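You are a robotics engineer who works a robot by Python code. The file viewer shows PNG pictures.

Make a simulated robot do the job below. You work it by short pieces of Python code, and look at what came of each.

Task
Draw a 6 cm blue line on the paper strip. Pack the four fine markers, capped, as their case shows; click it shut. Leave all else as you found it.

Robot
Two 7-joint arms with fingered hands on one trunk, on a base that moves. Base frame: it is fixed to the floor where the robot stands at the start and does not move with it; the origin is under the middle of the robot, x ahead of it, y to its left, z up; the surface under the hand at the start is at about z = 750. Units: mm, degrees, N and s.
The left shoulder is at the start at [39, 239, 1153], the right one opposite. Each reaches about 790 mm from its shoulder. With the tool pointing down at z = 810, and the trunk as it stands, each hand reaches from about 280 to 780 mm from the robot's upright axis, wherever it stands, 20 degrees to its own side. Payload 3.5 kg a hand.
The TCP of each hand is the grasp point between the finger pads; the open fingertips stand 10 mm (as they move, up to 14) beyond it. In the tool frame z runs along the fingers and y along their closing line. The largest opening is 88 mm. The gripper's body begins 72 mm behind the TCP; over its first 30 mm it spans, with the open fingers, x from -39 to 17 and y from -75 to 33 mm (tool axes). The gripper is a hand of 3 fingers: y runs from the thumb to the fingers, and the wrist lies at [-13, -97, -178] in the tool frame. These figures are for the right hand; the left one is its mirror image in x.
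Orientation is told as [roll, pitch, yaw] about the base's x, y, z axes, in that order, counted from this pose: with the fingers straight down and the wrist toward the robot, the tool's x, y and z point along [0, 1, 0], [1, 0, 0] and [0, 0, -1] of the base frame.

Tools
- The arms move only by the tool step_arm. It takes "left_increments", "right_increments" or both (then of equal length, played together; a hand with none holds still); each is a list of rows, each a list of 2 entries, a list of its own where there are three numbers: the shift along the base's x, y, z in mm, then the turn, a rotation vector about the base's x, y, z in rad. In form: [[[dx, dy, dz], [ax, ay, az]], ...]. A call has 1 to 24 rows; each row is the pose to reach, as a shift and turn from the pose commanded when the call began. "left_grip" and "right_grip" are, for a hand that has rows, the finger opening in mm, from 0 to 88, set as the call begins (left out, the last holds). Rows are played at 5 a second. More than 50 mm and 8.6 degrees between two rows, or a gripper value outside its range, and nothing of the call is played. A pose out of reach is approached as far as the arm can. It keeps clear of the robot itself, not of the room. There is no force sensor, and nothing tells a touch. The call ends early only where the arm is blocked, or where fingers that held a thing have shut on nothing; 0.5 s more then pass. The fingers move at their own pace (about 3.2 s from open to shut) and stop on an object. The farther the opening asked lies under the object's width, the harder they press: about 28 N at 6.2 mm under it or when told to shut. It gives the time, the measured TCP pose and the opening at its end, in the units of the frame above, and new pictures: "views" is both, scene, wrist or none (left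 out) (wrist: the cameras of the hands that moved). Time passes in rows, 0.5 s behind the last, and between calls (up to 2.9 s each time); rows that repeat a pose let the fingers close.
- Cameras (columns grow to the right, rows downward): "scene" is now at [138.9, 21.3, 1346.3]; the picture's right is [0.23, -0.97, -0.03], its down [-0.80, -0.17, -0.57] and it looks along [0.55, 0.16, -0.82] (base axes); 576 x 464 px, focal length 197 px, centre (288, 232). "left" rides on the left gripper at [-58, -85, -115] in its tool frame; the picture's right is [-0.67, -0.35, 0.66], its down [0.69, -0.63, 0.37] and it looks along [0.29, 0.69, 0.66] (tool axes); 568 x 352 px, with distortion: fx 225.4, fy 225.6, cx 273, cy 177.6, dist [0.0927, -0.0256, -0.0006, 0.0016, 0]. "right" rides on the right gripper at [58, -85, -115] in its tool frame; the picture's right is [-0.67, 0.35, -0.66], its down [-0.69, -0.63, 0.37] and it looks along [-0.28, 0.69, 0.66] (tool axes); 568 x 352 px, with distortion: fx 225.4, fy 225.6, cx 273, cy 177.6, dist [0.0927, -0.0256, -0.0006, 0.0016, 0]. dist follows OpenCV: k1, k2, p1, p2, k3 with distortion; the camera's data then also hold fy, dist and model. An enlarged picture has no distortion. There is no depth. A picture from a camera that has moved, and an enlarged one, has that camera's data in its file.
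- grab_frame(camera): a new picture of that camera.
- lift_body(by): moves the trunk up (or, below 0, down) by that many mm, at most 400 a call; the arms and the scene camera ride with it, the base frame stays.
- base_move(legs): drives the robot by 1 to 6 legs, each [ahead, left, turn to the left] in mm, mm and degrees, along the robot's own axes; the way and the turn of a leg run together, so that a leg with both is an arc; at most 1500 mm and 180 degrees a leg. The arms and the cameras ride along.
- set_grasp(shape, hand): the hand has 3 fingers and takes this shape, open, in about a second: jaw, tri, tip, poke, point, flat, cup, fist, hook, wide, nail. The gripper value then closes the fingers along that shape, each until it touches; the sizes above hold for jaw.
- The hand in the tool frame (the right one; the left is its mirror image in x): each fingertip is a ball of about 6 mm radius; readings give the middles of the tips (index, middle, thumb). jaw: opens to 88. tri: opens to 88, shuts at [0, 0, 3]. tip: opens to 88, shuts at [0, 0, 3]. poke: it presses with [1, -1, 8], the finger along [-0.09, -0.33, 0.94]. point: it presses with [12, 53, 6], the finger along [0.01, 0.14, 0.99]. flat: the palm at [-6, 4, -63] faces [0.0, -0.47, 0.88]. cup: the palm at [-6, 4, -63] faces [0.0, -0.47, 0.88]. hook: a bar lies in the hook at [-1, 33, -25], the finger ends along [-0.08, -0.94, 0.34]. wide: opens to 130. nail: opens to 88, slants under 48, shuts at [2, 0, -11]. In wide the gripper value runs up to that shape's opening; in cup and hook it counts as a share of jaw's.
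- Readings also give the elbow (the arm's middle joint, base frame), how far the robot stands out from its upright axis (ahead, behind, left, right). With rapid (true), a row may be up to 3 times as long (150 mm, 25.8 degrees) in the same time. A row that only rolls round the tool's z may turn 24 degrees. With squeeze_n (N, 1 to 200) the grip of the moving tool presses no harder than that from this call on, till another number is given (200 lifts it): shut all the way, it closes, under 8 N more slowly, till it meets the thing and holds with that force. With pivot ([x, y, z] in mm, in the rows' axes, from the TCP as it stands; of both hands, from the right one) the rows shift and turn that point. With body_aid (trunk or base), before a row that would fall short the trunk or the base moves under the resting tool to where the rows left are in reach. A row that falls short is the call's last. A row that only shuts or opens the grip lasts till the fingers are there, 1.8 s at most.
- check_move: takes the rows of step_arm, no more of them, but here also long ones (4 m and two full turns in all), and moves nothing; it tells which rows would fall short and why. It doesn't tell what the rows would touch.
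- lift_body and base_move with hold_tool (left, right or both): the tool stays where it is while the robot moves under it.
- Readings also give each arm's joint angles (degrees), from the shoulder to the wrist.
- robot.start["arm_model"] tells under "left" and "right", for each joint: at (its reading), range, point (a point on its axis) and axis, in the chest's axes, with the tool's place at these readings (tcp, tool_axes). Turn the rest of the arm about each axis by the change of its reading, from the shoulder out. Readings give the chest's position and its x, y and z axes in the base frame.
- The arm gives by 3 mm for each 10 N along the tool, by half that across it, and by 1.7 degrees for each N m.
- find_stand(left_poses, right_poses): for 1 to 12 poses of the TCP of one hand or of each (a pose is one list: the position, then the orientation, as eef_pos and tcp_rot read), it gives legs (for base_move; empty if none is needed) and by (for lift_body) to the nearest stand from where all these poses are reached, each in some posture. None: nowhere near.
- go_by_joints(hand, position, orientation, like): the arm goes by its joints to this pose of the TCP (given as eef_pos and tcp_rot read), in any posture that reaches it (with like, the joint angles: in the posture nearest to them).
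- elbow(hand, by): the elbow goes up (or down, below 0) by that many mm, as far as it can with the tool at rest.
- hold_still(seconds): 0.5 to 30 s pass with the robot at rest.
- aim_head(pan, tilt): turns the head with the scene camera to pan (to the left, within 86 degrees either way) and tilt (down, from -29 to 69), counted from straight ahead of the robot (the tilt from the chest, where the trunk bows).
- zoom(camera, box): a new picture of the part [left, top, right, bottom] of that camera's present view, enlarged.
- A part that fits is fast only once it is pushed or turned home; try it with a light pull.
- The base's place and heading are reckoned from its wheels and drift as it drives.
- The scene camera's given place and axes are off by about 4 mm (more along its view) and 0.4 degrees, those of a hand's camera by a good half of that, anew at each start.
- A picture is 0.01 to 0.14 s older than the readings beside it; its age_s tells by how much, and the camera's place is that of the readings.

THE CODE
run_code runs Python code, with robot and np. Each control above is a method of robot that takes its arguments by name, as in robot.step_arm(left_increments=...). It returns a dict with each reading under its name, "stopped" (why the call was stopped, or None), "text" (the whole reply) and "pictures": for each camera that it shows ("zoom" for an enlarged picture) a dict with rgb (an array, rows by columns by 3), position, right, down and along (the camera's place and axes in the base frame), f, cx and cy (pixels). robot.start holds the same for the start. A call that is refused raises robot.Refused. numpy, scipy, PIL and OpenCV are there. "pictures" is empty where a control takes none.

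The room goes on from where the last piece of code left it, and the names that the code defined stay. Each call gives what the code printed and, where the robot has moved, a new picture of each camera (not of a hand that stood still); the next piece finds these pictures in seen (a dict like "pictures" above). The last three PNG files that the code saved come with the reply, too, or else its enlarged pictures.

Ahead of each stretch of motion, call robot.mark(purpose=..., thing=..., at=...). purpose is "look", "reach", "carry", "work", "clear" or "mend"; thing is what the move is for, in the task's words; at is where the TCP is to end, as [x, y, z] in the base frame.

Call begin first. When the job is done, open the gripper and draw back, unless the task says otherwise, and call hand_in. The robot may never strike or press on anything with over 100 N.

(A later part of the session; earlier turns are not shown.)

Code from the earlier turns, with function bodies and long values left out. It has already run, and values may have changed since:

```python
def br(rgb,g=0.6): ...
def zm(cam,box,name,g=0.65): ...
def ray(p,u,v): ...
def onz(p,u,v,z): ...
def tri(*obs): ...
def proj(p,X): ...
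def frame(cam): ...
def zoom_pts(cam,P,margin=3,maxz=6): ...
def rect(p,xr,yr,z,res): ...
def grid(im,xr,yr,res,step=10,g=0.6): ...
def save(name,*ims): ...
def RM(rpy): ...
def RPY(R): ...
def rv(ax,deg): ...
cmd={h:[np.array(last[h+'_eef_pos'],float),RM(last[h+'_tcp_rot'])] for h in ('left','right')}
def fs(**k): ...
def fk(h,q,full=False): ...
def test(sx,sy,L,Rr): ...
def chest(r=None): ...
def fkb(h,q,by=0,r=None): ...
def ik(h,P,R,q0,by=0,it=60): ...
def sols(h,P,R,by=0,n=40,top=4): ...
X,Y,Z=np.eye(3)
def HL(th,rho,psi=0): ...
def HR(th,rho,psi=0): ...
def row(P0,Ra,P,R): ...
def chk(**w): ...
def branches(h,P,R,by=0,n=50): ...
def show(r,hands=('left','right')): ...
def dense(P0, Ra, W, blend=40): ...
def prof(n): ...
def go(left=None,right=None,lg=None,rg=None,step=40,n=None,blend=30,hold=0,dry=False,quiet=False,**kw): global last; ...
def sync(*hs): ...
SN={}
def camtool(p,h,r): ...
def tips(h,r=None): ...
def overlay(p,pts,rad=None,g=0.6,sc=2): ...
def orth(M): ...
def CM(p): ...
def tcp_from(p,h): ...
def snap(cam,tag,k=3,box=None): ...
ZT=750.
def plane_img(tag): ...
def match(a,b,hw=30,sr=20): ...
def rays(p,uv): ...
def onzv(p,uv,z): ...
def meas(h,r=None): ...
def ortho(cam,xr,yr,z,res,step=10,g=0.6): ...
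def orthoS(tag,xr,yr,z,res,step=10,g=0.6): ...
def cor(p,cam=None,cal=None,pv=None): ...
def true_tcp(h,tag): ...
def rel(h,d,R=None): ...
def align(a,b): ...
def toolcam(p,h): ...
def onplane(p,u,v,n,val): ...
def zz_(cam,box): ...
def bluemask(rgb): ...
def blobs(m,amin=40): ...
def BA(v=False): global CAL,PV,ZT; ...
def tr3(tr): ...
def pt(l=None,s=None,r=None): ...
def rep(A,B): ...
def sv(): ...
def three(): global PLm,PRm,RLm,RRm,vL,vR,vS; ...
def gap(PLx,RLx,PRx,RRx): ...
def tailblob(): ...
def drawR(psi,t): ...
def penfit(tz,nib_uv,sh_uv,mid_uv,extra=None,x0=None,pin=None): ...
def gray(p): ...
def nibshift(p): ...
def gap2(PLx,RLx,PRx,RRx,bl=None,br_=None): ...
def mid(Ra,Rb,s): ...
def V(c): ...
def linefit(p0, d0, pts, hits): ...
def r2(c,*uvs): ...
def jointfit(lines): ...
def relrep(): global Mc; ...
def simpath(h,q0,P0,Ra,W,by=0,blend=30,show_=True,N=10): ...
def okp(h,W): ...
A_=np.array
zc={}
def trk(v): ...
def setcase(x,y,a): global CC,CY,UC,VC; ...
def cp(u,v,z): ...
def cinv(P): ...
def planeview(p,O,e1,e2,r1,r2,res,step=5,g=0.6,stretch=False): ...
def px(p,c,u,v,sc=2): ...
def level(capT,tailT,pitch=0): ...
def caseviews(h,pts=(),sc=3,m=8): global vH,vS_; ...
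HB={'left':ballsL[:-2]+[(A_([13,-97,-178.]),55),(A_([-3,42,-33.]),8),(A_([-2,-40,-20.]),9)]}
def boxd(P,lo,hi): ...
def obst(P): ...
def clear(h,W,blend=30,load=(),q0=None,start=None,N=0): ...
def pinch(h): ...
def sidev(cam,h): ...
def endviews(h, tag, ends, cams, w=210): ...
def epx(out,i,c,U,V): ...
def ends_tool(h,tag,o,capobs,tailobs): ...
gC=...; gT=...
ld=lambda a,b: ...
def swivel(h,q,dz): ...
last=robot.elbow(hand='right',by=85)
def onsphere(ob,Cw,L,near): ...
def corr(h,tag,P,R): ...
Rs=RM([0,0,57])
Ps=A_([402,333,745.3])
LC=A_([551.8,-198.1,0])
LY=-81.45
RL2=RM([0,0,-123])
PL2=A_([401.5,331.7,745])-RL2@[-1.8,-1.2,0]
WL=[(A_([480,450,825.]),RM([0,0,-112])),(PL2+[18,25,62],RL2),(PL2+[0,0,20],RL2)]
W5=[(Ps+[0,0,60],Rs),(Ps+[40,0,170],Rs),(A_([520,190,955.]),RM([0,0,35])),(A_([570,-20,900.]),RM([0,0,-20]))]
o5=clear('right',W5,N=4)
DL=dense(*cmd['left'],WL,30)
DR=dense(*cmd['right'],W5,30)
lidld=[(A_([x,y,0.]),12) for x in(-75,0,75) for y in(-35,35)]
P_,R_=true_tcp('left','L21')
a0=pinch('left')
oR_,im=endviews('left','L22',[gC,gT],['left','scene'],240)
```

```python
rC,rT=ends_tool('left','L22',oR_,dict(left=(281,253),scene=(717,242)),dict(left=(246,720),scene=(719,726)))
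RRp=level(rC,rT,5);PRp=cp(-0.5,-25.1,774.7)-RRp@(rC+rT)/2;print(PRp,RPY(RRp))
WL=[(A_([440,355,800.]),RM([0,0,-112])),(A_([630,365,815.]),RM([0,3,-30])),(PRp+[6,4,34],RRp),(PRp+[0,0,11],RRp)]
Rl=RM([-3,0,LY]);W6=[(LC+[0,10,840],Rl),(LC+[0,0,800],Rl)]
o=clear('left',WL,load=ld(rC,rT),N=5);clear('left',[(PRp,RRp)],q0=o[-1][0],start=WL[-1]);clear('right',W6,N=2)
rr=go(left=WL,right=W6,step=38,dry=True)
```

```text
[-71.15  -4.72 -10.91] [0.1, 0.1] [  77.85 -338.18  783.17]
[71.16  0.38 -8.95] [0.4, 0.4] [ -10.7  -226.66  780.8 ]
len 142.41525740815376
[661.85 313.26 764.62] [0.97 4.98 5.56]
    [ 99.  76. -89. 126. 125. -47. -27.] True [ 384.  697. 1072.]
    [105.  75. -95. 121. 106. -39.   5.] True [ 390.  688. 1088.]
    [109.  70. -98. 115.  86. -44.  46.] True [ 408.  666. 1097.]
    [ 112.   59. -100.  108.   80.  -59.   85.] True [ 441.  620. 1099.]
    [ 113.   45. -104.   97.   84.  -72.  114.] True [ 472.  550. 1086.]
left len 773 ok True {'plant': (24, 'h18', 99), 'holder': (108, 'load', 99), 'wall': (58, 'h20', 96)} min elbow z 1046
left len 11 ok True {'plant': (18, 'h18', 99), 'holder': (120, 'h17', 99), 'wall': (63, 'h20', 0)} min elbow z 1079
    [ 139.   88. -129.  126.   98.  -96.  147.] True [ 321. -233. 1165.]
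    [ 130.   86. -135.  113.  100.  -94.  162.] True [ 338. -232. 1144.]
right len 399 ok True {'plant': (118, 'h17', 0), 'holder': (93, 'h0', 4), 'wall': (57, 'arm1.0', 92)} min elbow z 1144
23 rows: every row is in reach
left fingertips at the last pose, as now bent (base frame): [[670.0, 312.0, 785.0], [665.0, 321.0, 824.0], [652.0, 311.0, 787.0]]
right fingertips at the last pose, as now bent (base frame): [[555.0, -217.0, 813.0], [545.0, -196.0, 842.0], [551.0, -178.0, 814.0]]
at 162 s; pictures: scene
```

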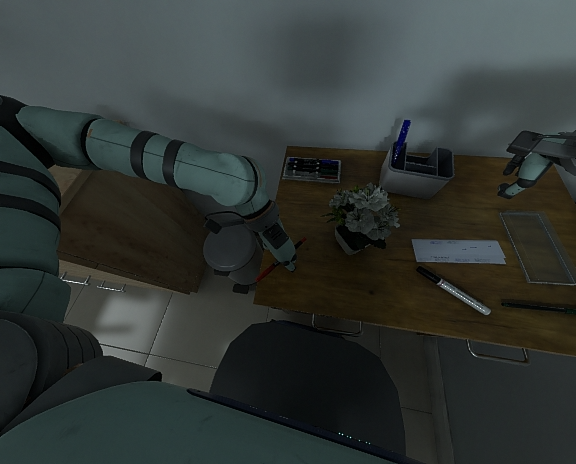

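```python
last=robot.set_grasp(shape='jaw',hand='right');show(last)
r=go(left=WL,right=W6,step=38)
snap('left','L23',3);snap('scene','S20',3);snap('right','R14',3)
for a,b in(('S20','S18'),('L23','L18'),('L23','S18'),('L23','L13'),('R14','S18'),('R14','R10')):match(a,b)
BA()
P_,R_=true_tcp('left','L23');print(P_-cmd['left'][0],cinv(P_+R_@rT),cinv(P_+R_@rC))
caseviews('left',[P_+R_@rT,P_+R_@rC])
oR_,im=endviews('left','L23',[rC,rT],['left','scene'],220);save('c.png',im,orthoS('R14',(450,660),(-290,-120),750.1,0.25))
print(true_tcp('right','R14')[0],RPY(true_tcp('right','R14')[1]))
```

```text
t 162.4 stopped: None chest [124.4, 240.8, 1026.5]
left [400.6, 330.0, 772.8] [-0.1, 0.0, -122.7] w 5.2 [[-3.4, 6.4, -10.6], [7.0, -2.8, -48.8], [-1.8, -12.5, -12.9]] q [95.4, 67.1, -89.2, 130.8, 125.1, -53.3, -39.6] elb [410.8, 673.2, 1043.1]
right [570.2, -20.4, 902.4] [-0.2, 0.4, -20.3] w 78.8 [[5.2, 48.5, 2.0], [-8.7, 43.2, 4.0], [-0.3, -49.2, 2.5]] q [140.3, 87.3, -119.6, 131.5, 92.0, -82.4, 119.6] elb [320.4, -221.1, 1171.9]
left err [ 0.13 -0.14 -0.5 ] [-0.08  0.26 -0.04]
right err [-1.62 -2.09  2.68] [ 0.16  0.39 -0.31]
t 167.5 stopped: None chest [125.7, 239.9, 1024.7]
left [663.5, 313.9, 775.1] [0.9, 5.1, 5.5] w 5.2 [[-3.4, 6.4, -10.6], [7.0, -2.8, -48.8], [-1.8, -12.5, -12.9]] q [114.6, 45.0, -104.2, 97.7, 84.4, -72.1, 114.3] elb [467.9, 551.5, 1092.2]
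right [551.2, -201.0, 801.4] [-3.4, 0.2, -81.7] w 86.0 [[5.0, 49.9, 1.9], [-8.8, 49.5, 2.6], [-0.2, -49.2, 0.6]] q [121.5, 89.6, -123.5, 114.0, 101.7, -101.5, 162.3] elb [321.9, -241.2, 1126.5]
["left joints allow a turn about the tool's z of: [140.0, -80.0]", "right joints allow a turn about the tool's z of: [20.0, -80.0]"]
S20 S18 542
L23 L18 50
L23 S18 55
L23 L13 50
R14 S18 40
R14 R10 13
{'left': array([ 1.45, -2.46, -2.92, -0.08,  0.04,  0.21]), 'right': array([ 0.82,  1.19, -0.81,  0.11, -0.15,  0.17]), 'scene': array([-0.64,  0.52,  4.92,  0.14,  0.27,  0.17])} 750.1744208665821
[ 0.22  0.12 -0.77] [ 70.82 -24.79 784.88] [-71.59 -24.9  784.99]
[ 551.07 -199.97  801.53] [ -3.38   0.3  -81.68]
at 168 s; pictures: scene, right, left, a.png, b.png, c.png
```

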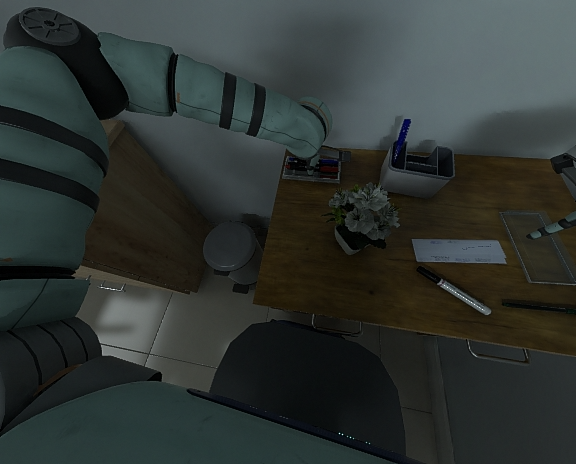

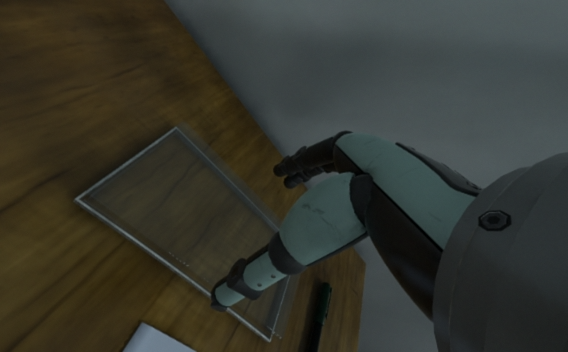

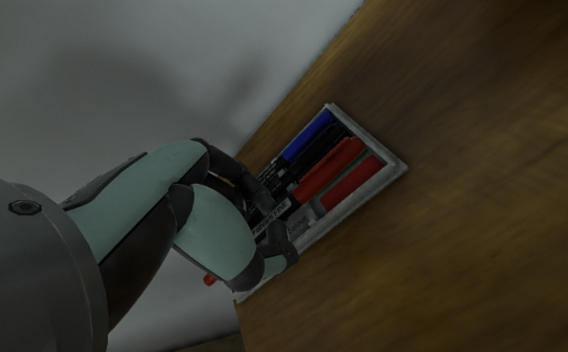

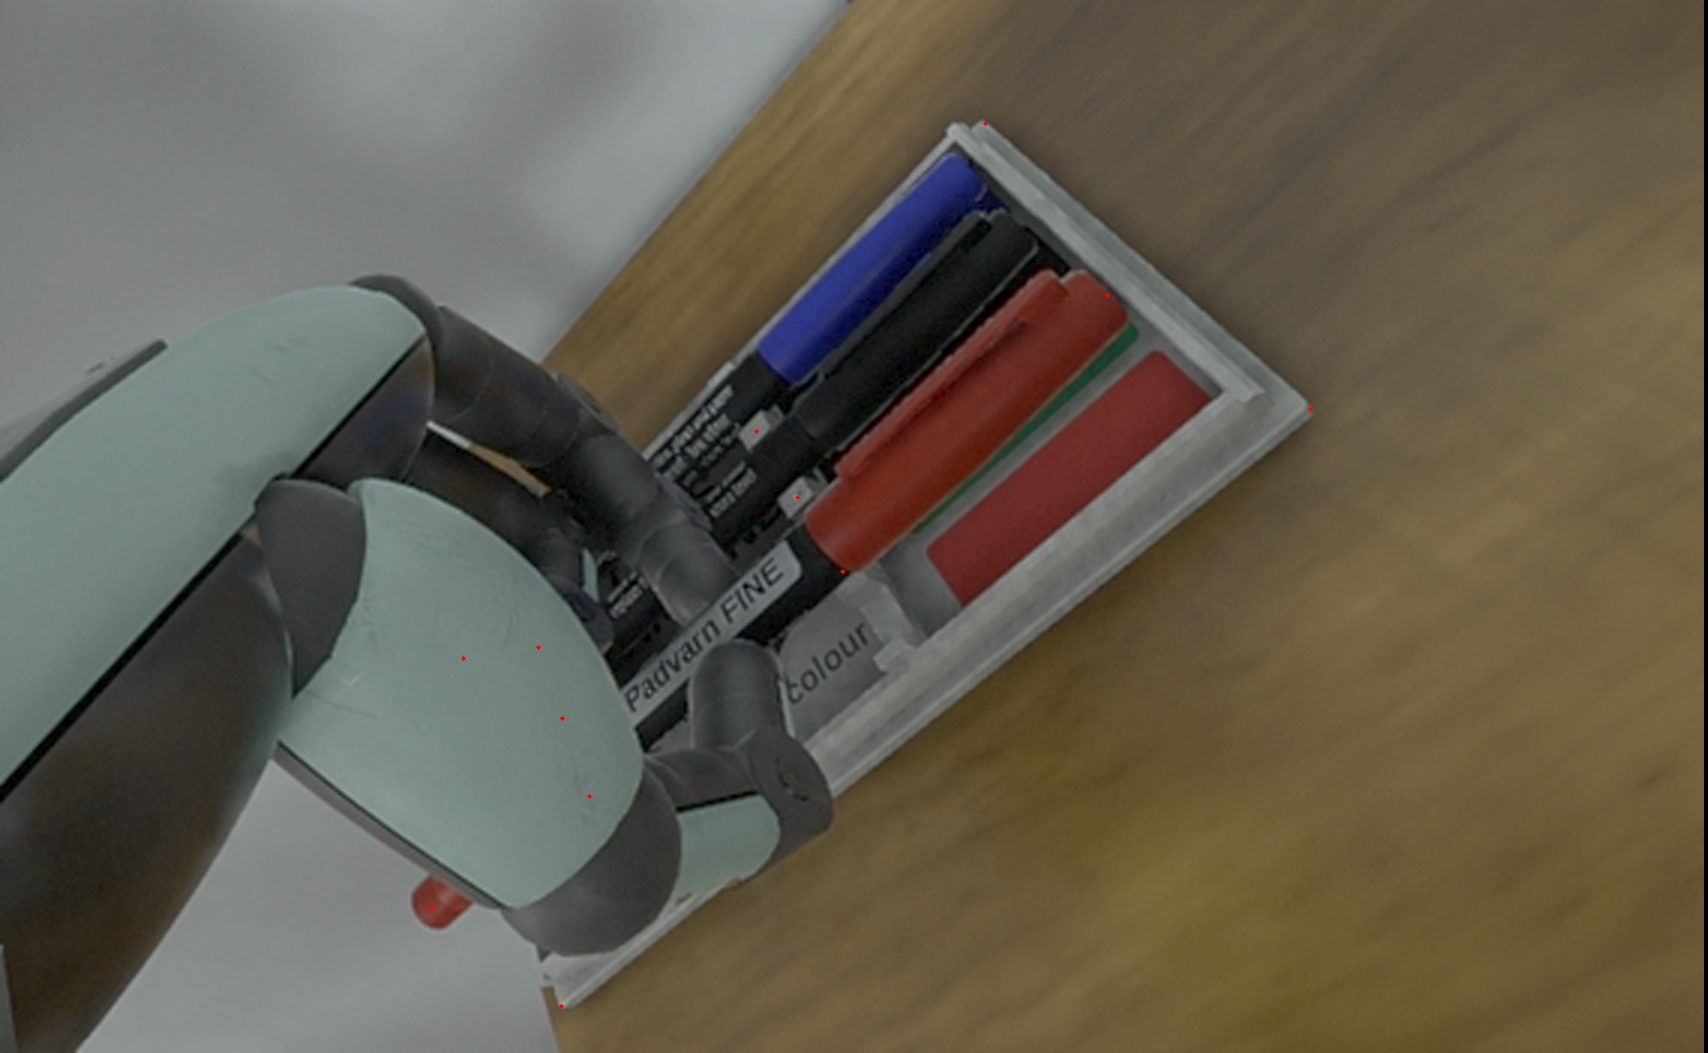

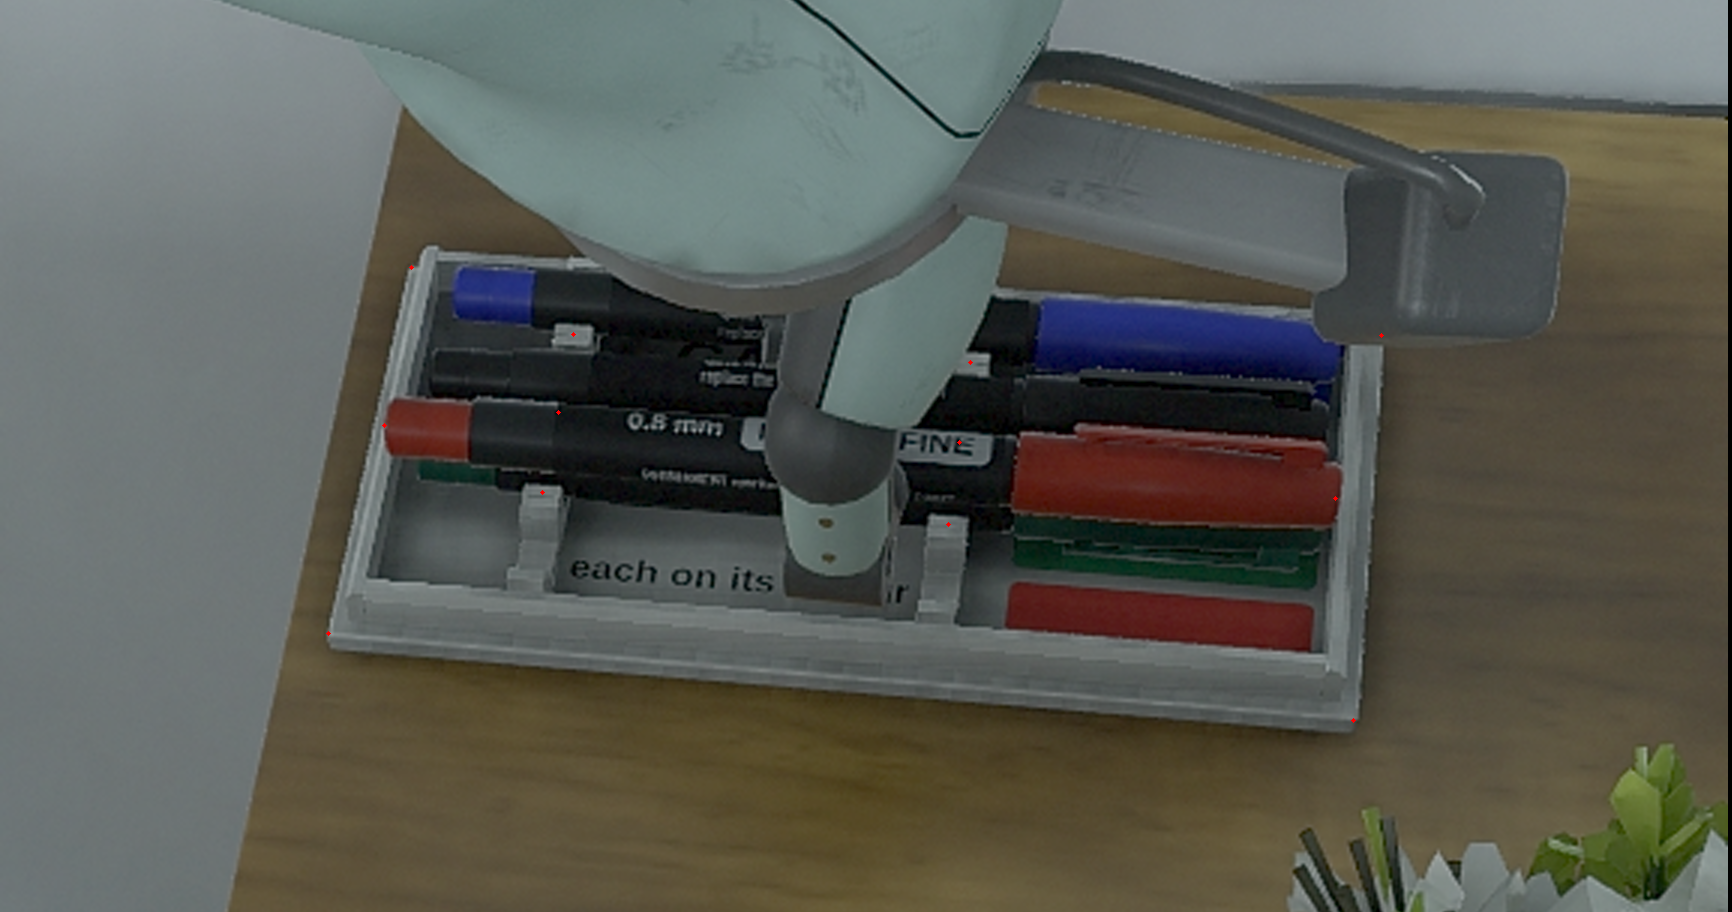

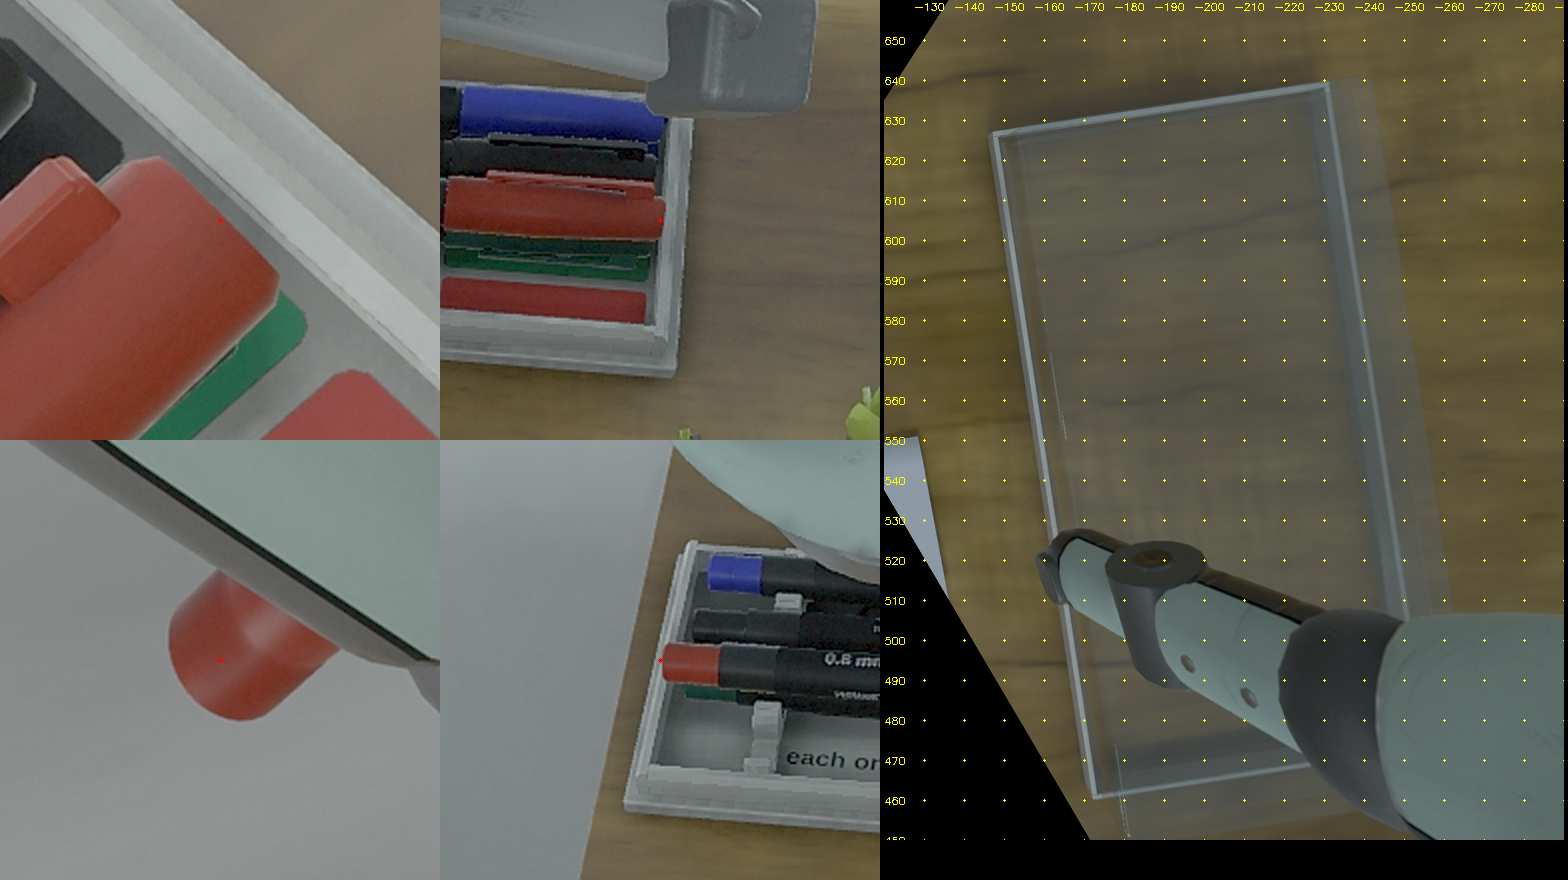

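```python
LC=A_([551.5,-198.75,0])
PLid=LC+[0,0,764.5]+A_([1.0,0.3,0])
r=go(left=rel('left',[-0.2,0.2,-10.6]),right=corr('right','R14',PLid,Rl),n=5,rg=88)
P_,R_=meas('left');m=cinv(P_+R_@(rT+rC)/2);print(m)
if abs(m[0])<2.7 and abs(m[1]+25.1)<2.7:
    r=go(left=rel('left',[0,0,0]),n=1,lg=18)
caseviews('left',[cp(-71.2,-25.1,763),cp(70.2,-25.1,763)])
snap('right','R15',3);match('R15','R14');match('R15','S18');match('R15','R10');BA()
P_,R_=true_tcp('right','R15');print(P_,RPY(R_),A_(last['right_fingertips'])@R_.T+P_)
save('c.png',br(SN['R15']['rgb'],0.55))
```

```text
left err [ 0.68 -0.7  -2.35] [-0.03  0.27 -0.1 ]
right err [-0.4  -2.63  0.45] [ 0.12  0.32 -0.36]
t 169.1 stopped: None chest [125.8, 240.0, 1024.7]
left [662.3, 313.6, 763.2] [0.9, 5.1, 5.5] w 5.2 [[-3.4, 6.4, -10.6], [7.0, -2.8, -48.8], [-1.8, -12.5, -12.9]] q [113.2, 44.1, -104.4, 96.9, 82.7, -71.5, 114.7] elb [469.2, 549.6, 1082.7]
right [552.5, -199.0, 764.3] [-2.9, -0.2, -81.6] w 86.0 [[5.0, 49.9, 1.9], [-8.8, 49.5, 2.6], [-0.2, -49.2, 0.6]] q [115.8, 86.3, -123.7, 112.6, 96.2, -96.1, 164.5] elb [339.9, -241.1, 1113.4]
["left joints allow a turn about the tool's z of: [140.0, -80.0]", "right joints allow a turn about the tool's z of: [20.0, -80.0]"]
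[ -1.03 -24.6  772.75]
left err [ 0.74 -0.7  -2.02] [-0.03  0.24 -0.1 ]
t 170.5 stopped: None chest [125.7, 240.0, 1024.7]
left [662.4, 313.6, 763.6] [0.9, 5.1, 5.5] w 19.5 [[-2.0, 15.6, -11.5], [7.5, -3.2, -40.8], [-2.3, -16.2, -12.5]] q [113.2, 44.2, -104.4, 96.9, 82.8, -71.5, 114.7] elb [469.2, 549.6, 1082.7]
["left joints allow a turn about the tool's z of: [140.0, -80.0]"]
R15 R14 68
R15 S18 33
R15 R10 11
{'left': array([ 1.46, -2.46, -2.89, -0.08,  0.04,  0.2 ]), 'right': array([ 0.87,  1.2 , -0.83,  0.11, -0.15,  0.17]), 'scene': array([-0.62,  0.52,  4.94,  0.14,  0.27,  0.17])} 750.145077797849
[ 552.58 -199.24  764.51] [ -2.92  -0.14 -81.62] [[ 564.7  -247.9   762.48]
 [ 550.97 -249.52  762.48]
 [ 545.18 -150.6   763.8 ]]
at 171 s; pictures: scene, right, left, a.png, b.png, c.png
```

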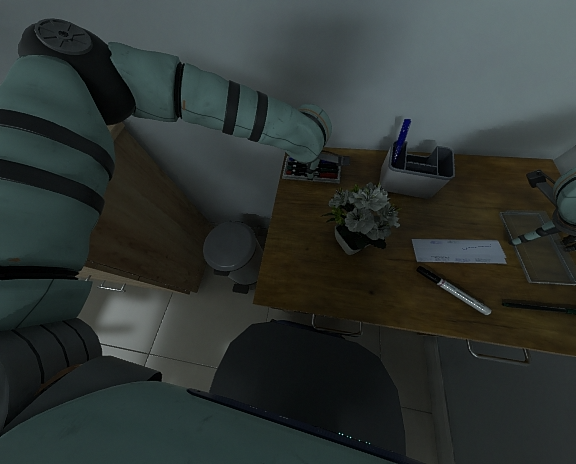

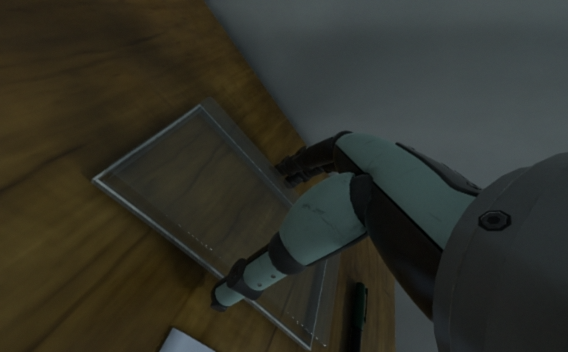

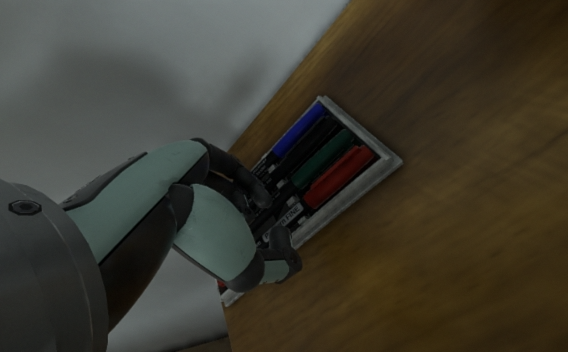

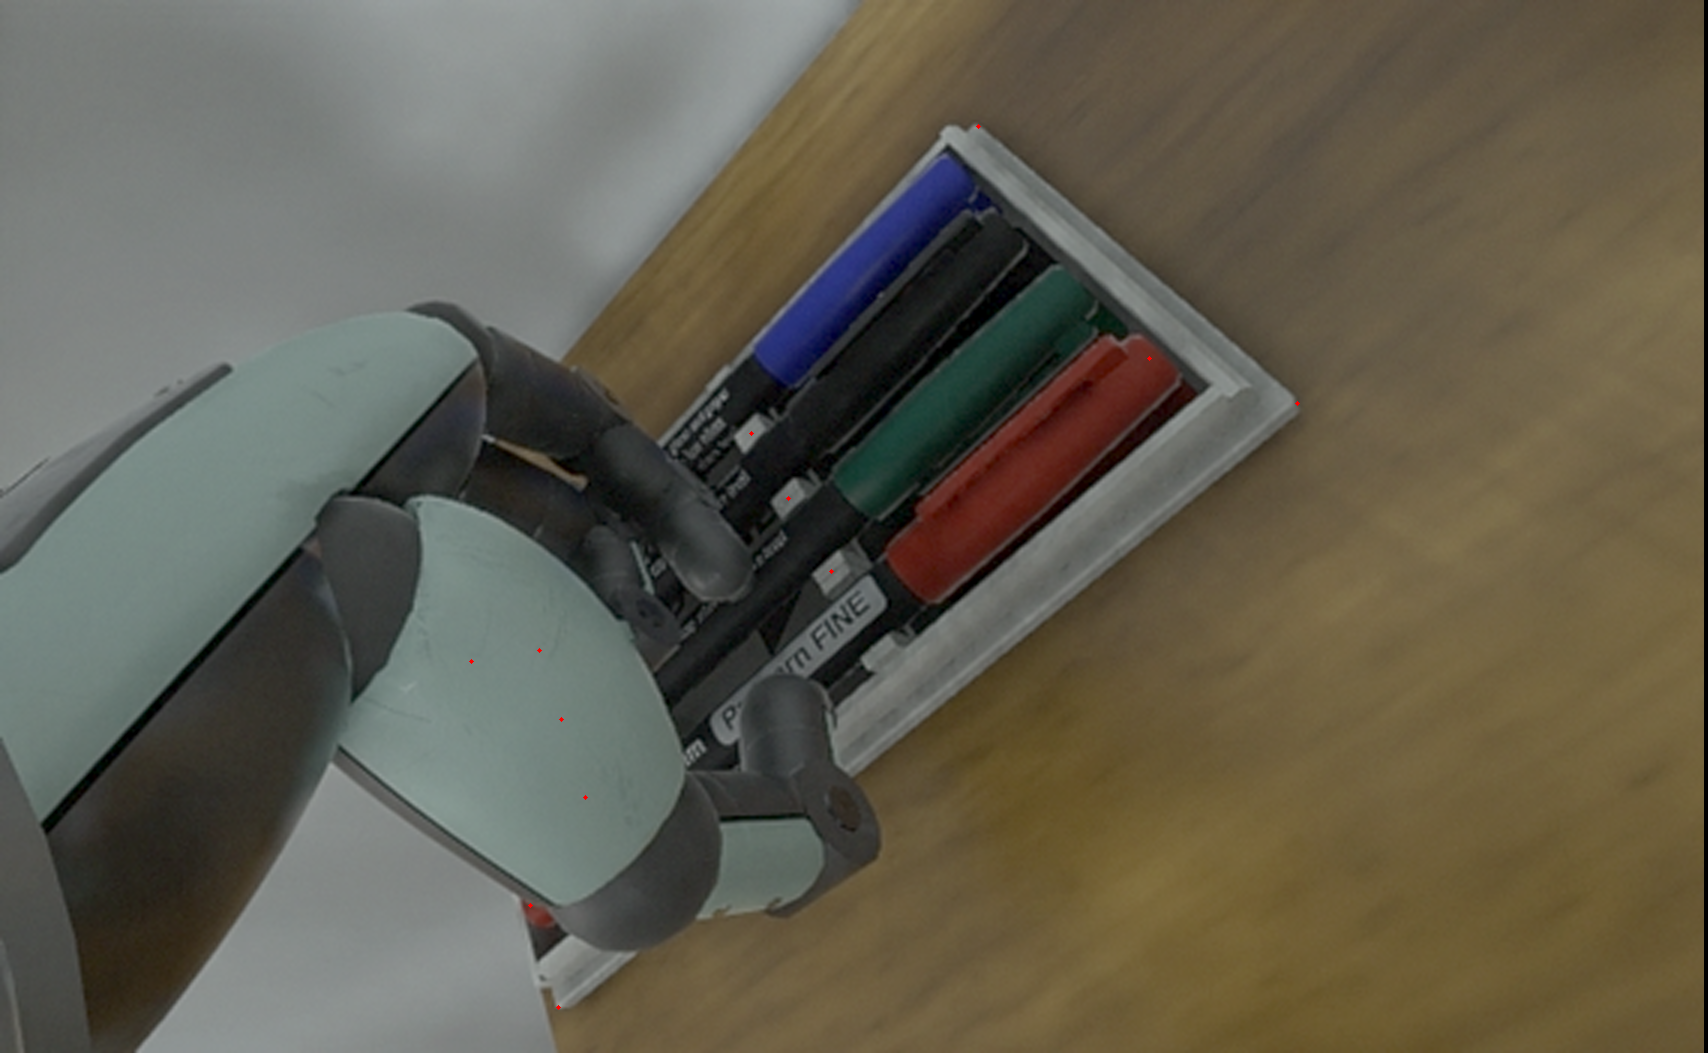

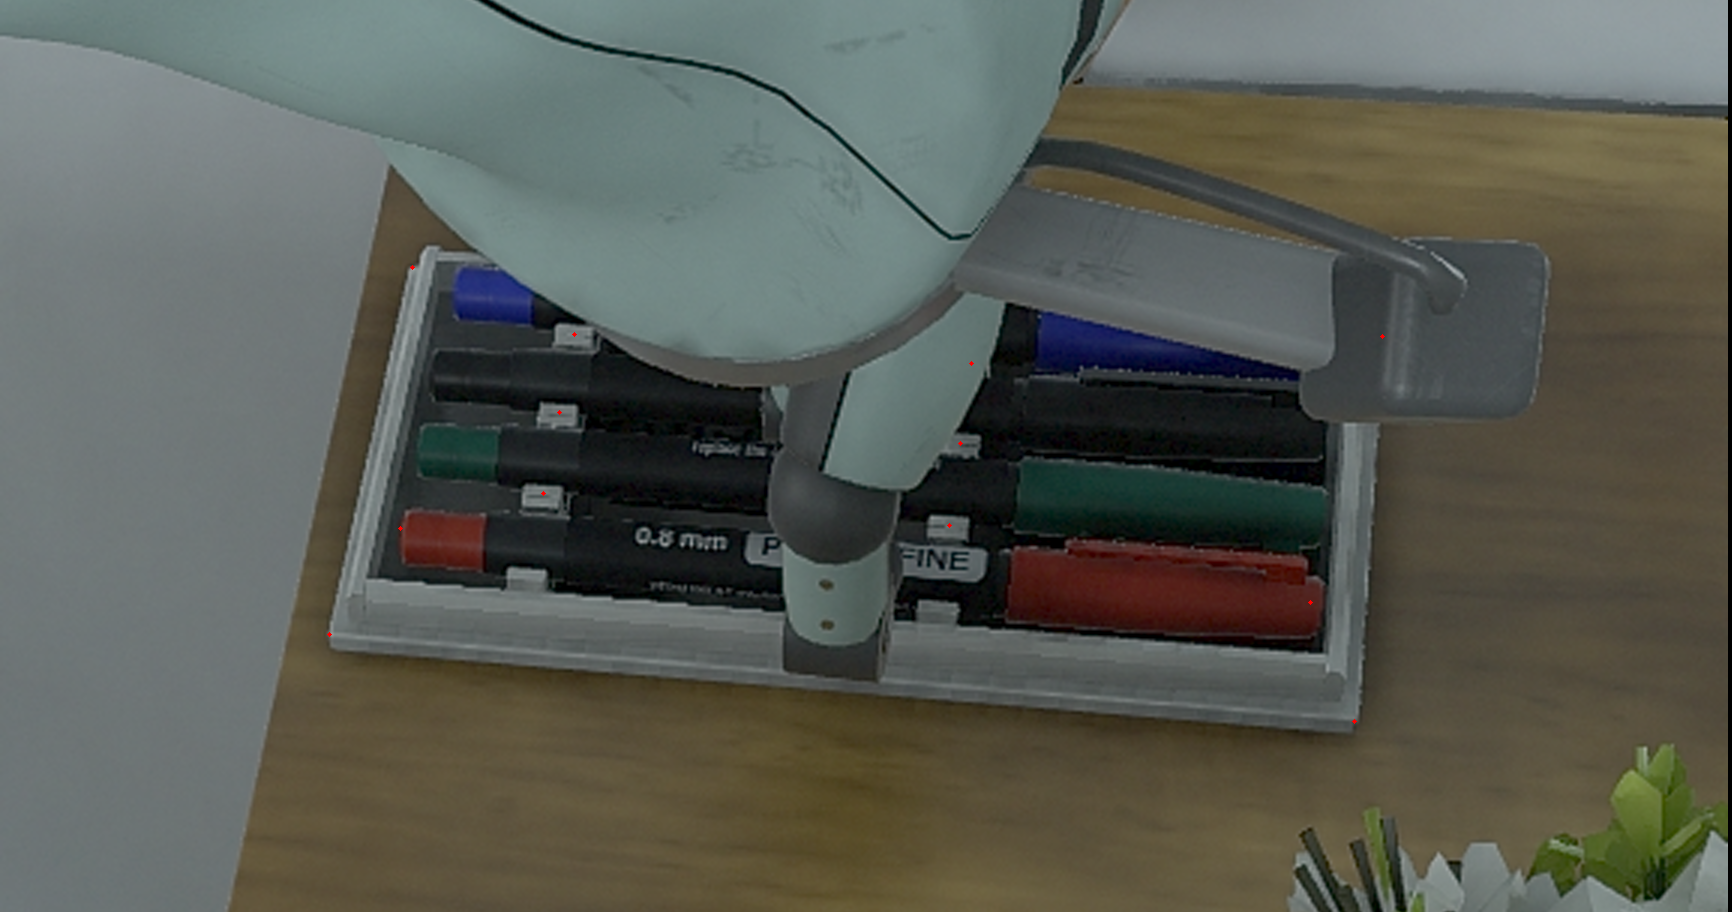

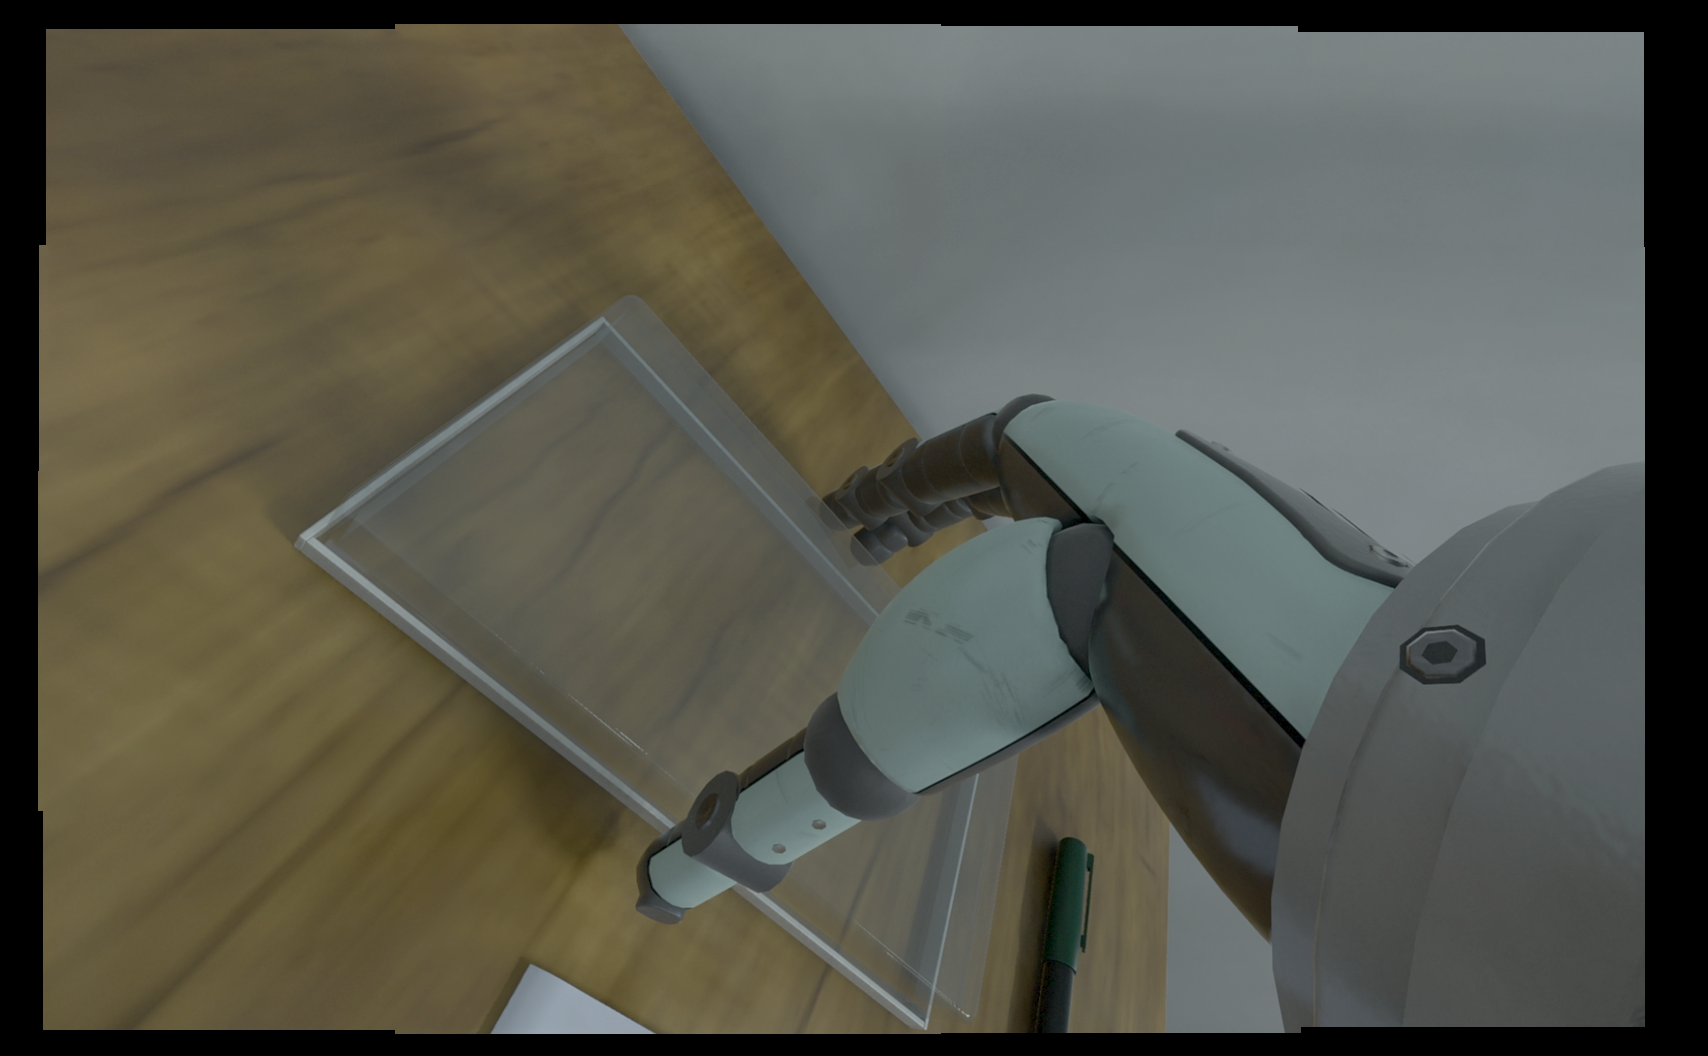

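```python
P_,R_=true_tcp('right','R15')
RLw=rv(Z,LY+90)
LM=A_([[82,41.25,4.6],[82,-41.25,4.6],[-82,41.25,4.6],[-82,-41.25,4.6]])
Lw=LC+[0,0,ZT]+LM@RLw.T
oL_,im=endviews('right','R15',[R_.T@(x-P_) for x in Lw[:3]],['right','scene'],200)
save('a.png',im)
p=cor(zoom_pts('scene',[LC+[0,0,ZT]+RLw@A_([x,41,z]) for x in(-82,82) for z in (0,22)],2),'scene')
save('b.png',planeview(p,LC+RLw@[0,39.5,0],RLw@[1,0,0],A_([0,0,1.]),(-90,90),(740,790),0.11,stretch=True))
```

```text
at 171 s; pictures: a.png, b.png
```

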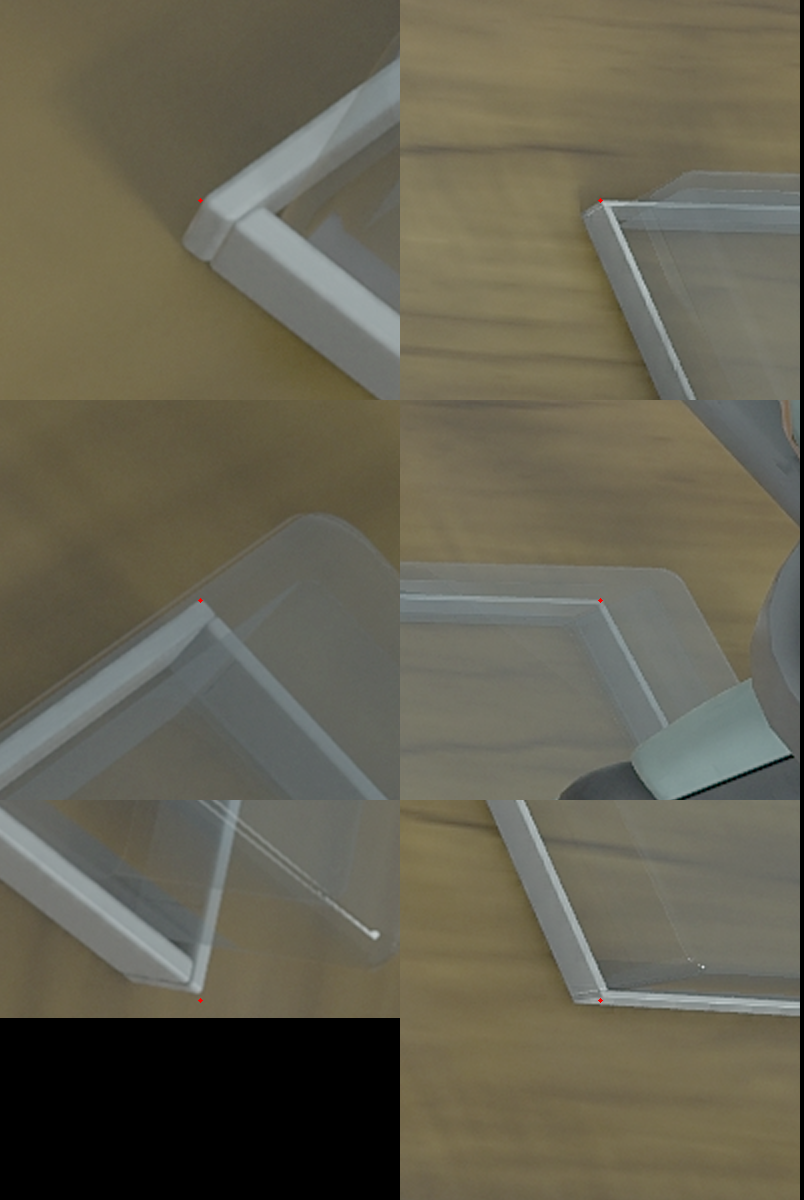

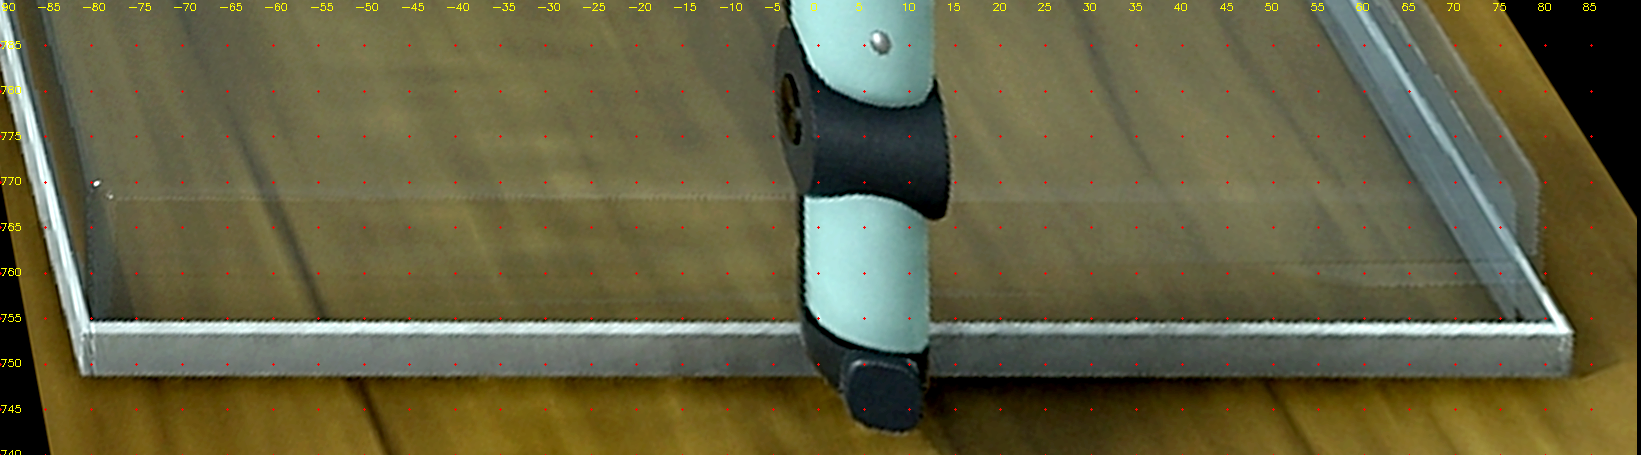

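```python
Lpx0=[(207,201),(201,602),(198,992)]
for i,(uv,us) in enumerate(zip(Lpx0,[(602,203),(601,600),(603,997)])):
    Xw,e=tr3([epx(oL_,i,'right',*uv),epx(oL_,i,'scene',*us)]);z,c,u,v=epx(oL_,i,'right',*uv);print((Xw-LC)@RLw,e,(onz(cor(z,c),u,v,ZT+4.6)-LC)@RLw)
oL0=oL_;P0l,R0l=true_tcp('right','R15')
robot.mark(purpose='reach',thing='lid of the case (right hand); the left hand draws back',at=PLid.round().tolist())
WL=[(cmd['left'][0]+[4,5,42],RRp),(A_([645,470,840.]),RM([0,2,-20])),(A_([625,525,830.]),RM([0,0,-42]))]
clear('left',WL)
r=go(left=WL,right=rel('right',[0,0,0]),rg=66,squeeze_n=12,step=42)
oL_,im=endviews('right','R15',[R0l.T@(x-P0l) for x in Lw[:3]],['right'],200);save('a.png',im)
```

```text
[ 81.72  40.89 754.48] [0.2, 0.2] [ 81.84  41.11 754.75]
[ 81.91 -41.2  754.8 ] [0.0, 0.0] [ 81.92 -41.23 754.75]
[-81.51  41.03 754.93] [0.0, 0.0] [-81.7   40.99 754.75]
left len 327 ok True {'plant': (20, 'h18', 0), 'holder': (121, 'h17', 0), 'wall': (60, 'h20', 9)} min elbow z 1083
left err [-0.23  2.36 -0.78] [-0.03  0.16  0.26]
right err [-1.08 -0.92  0.26] [ 0.08  0.38 -0.47]
t 172.9 stopped: None chest [124.7, 241.4, 1025.1]
left [625.2, 528.7, 828.6] [-0.1, 0.0, -41.7] w 18.4 [[-2.6, 14.7, -9.8], [8.2, -3.4, -39.7], [-2.3, -16.2, -12.5]] q [102.0, 90.7, -94.5, 106.6, 116.9, -40.6, -0.5] elb [315.3, 736.0, 1096.4]
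right [553.8, -197.7, 765.2] [-3.1, -0.2, -81.7] w 76.3 [[4.5, 43.0, 2.9], [-9.8, 44.2, 4.0], [1.1, -45.5, 2.0]] q [115.8, 86.2, -123.7, 112.5, 96.2, -96.0, 164.4] elb [339.3, -236.1, 1111.0]
["left joints allow a turn about the tool's z of: [80.0, -10.0]", "right joints allow a turn about the tool's z of: [20.0, -80.0]"]
at 173 s; pictures: scene, right, left, a.png
```

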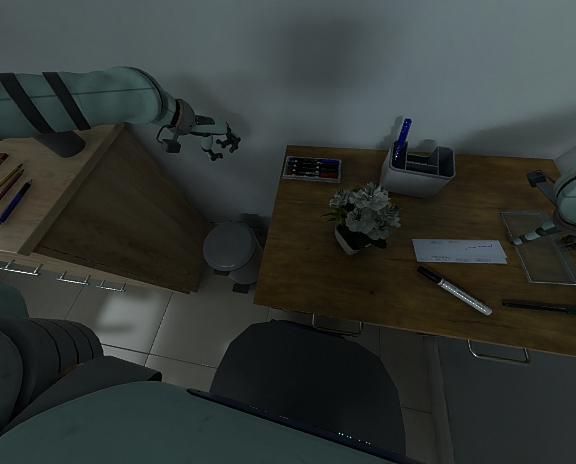

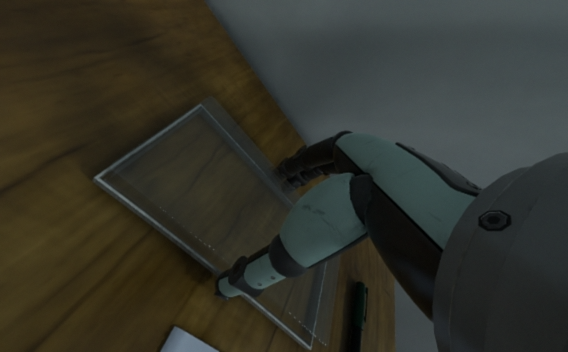

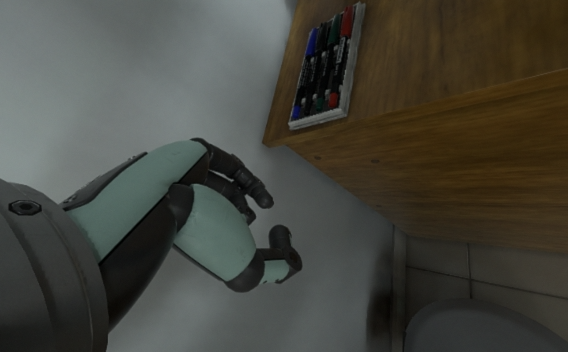

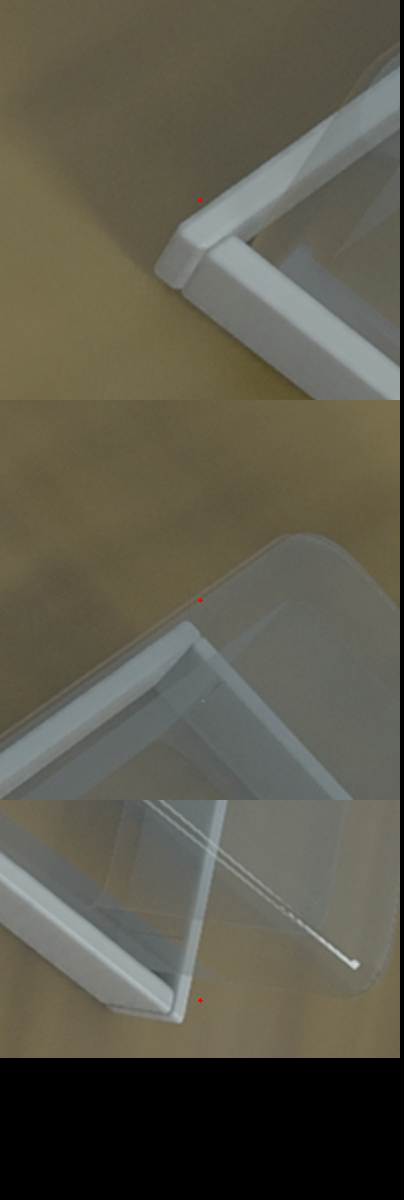

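```python
snap('left','L24',3);snap('scene','S21',3)
for a,b in(('S21','S18'),('L24','S21'),('L24','L19')):match(a,b)
BA()
caseviews('left',[cp(u,v,763.1) for u in(-71.5,70) for v in(-25.1,-8.35,8.35,25.1)])
zc['L24']=vH;zc['S21']=vS_
robot.mark(purpose='carry',thing='lid of the case',at=cp(0,0,768).round().tolist())
r=go(right=rel('right',[0,0,30]),n=4)
snap('right','R16',3);snap('scene','S22',3);match('S22','S21');match('R16','R14');match('R16','S18');BA()
LM=A_([[81.8,41.1,4.6],[81.8,-41.2,4.6],[-81.7,41.05,4.6],[-81.7,-41.2,4.6]])
LT=(R0l.T@(LC+[0,0,ZT]-P0l),R0l.T@RLw)
oL_,im=endviews('right','R16',[LT[0]+LT[1]@x for x in LM[:3]],['right','scene'],200);save('c.png',im)
```

```text
S21 S18 545
L24 S21 74
L24 L19 63
{'left': array([ 1.48, -2.45, -2.84, -0.08,  0.03,  0.2 ]), 'right': array([ 0.88,  1.21, -0.84,  0.11, -0.15,  0.17]), 'scene': array([-0.58,  0.54,  4.94,  0.14,  0.27,  0.17])} 750.1631165083148
right err [-1.33  0.14  2.3 ] [-0.    0.38 -0.38]
t 174.0 stopped: None chest [124.5, 241.4, 1025.1]
right [553.6, -196.5, 794.7] [-2.9, -0.3, -81.5] w 76.4 [[4.5, 43.0, 2.9], [-9.8, 44.2, 4.0], [1.1, -45.5, 2.0]] q [120.0, 88.9, -122.8, 114.0, 100.5, -100.9, 163.5] elb [329.0, -242.5, 1123.6]
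["right joints allow a turn about the tool's z of: [20.0, -80.0]"]
S22 S21 631
R16 R14 63
R16 S18 32
{'left': array([ 1.49, -2.42, -2.87, -0.07,  0.04,  0.21]), 'right': array([ 0.85,  1.14, -0.85,  0.11, -0.15,  0.18]), 'scene': array([-0.6 ,  0.54,  4.94,  0.14,  0.27,  0.18])} 750.1719049860156
at 174 s; pictures: scene, right, a.png, b.png, c.png
```

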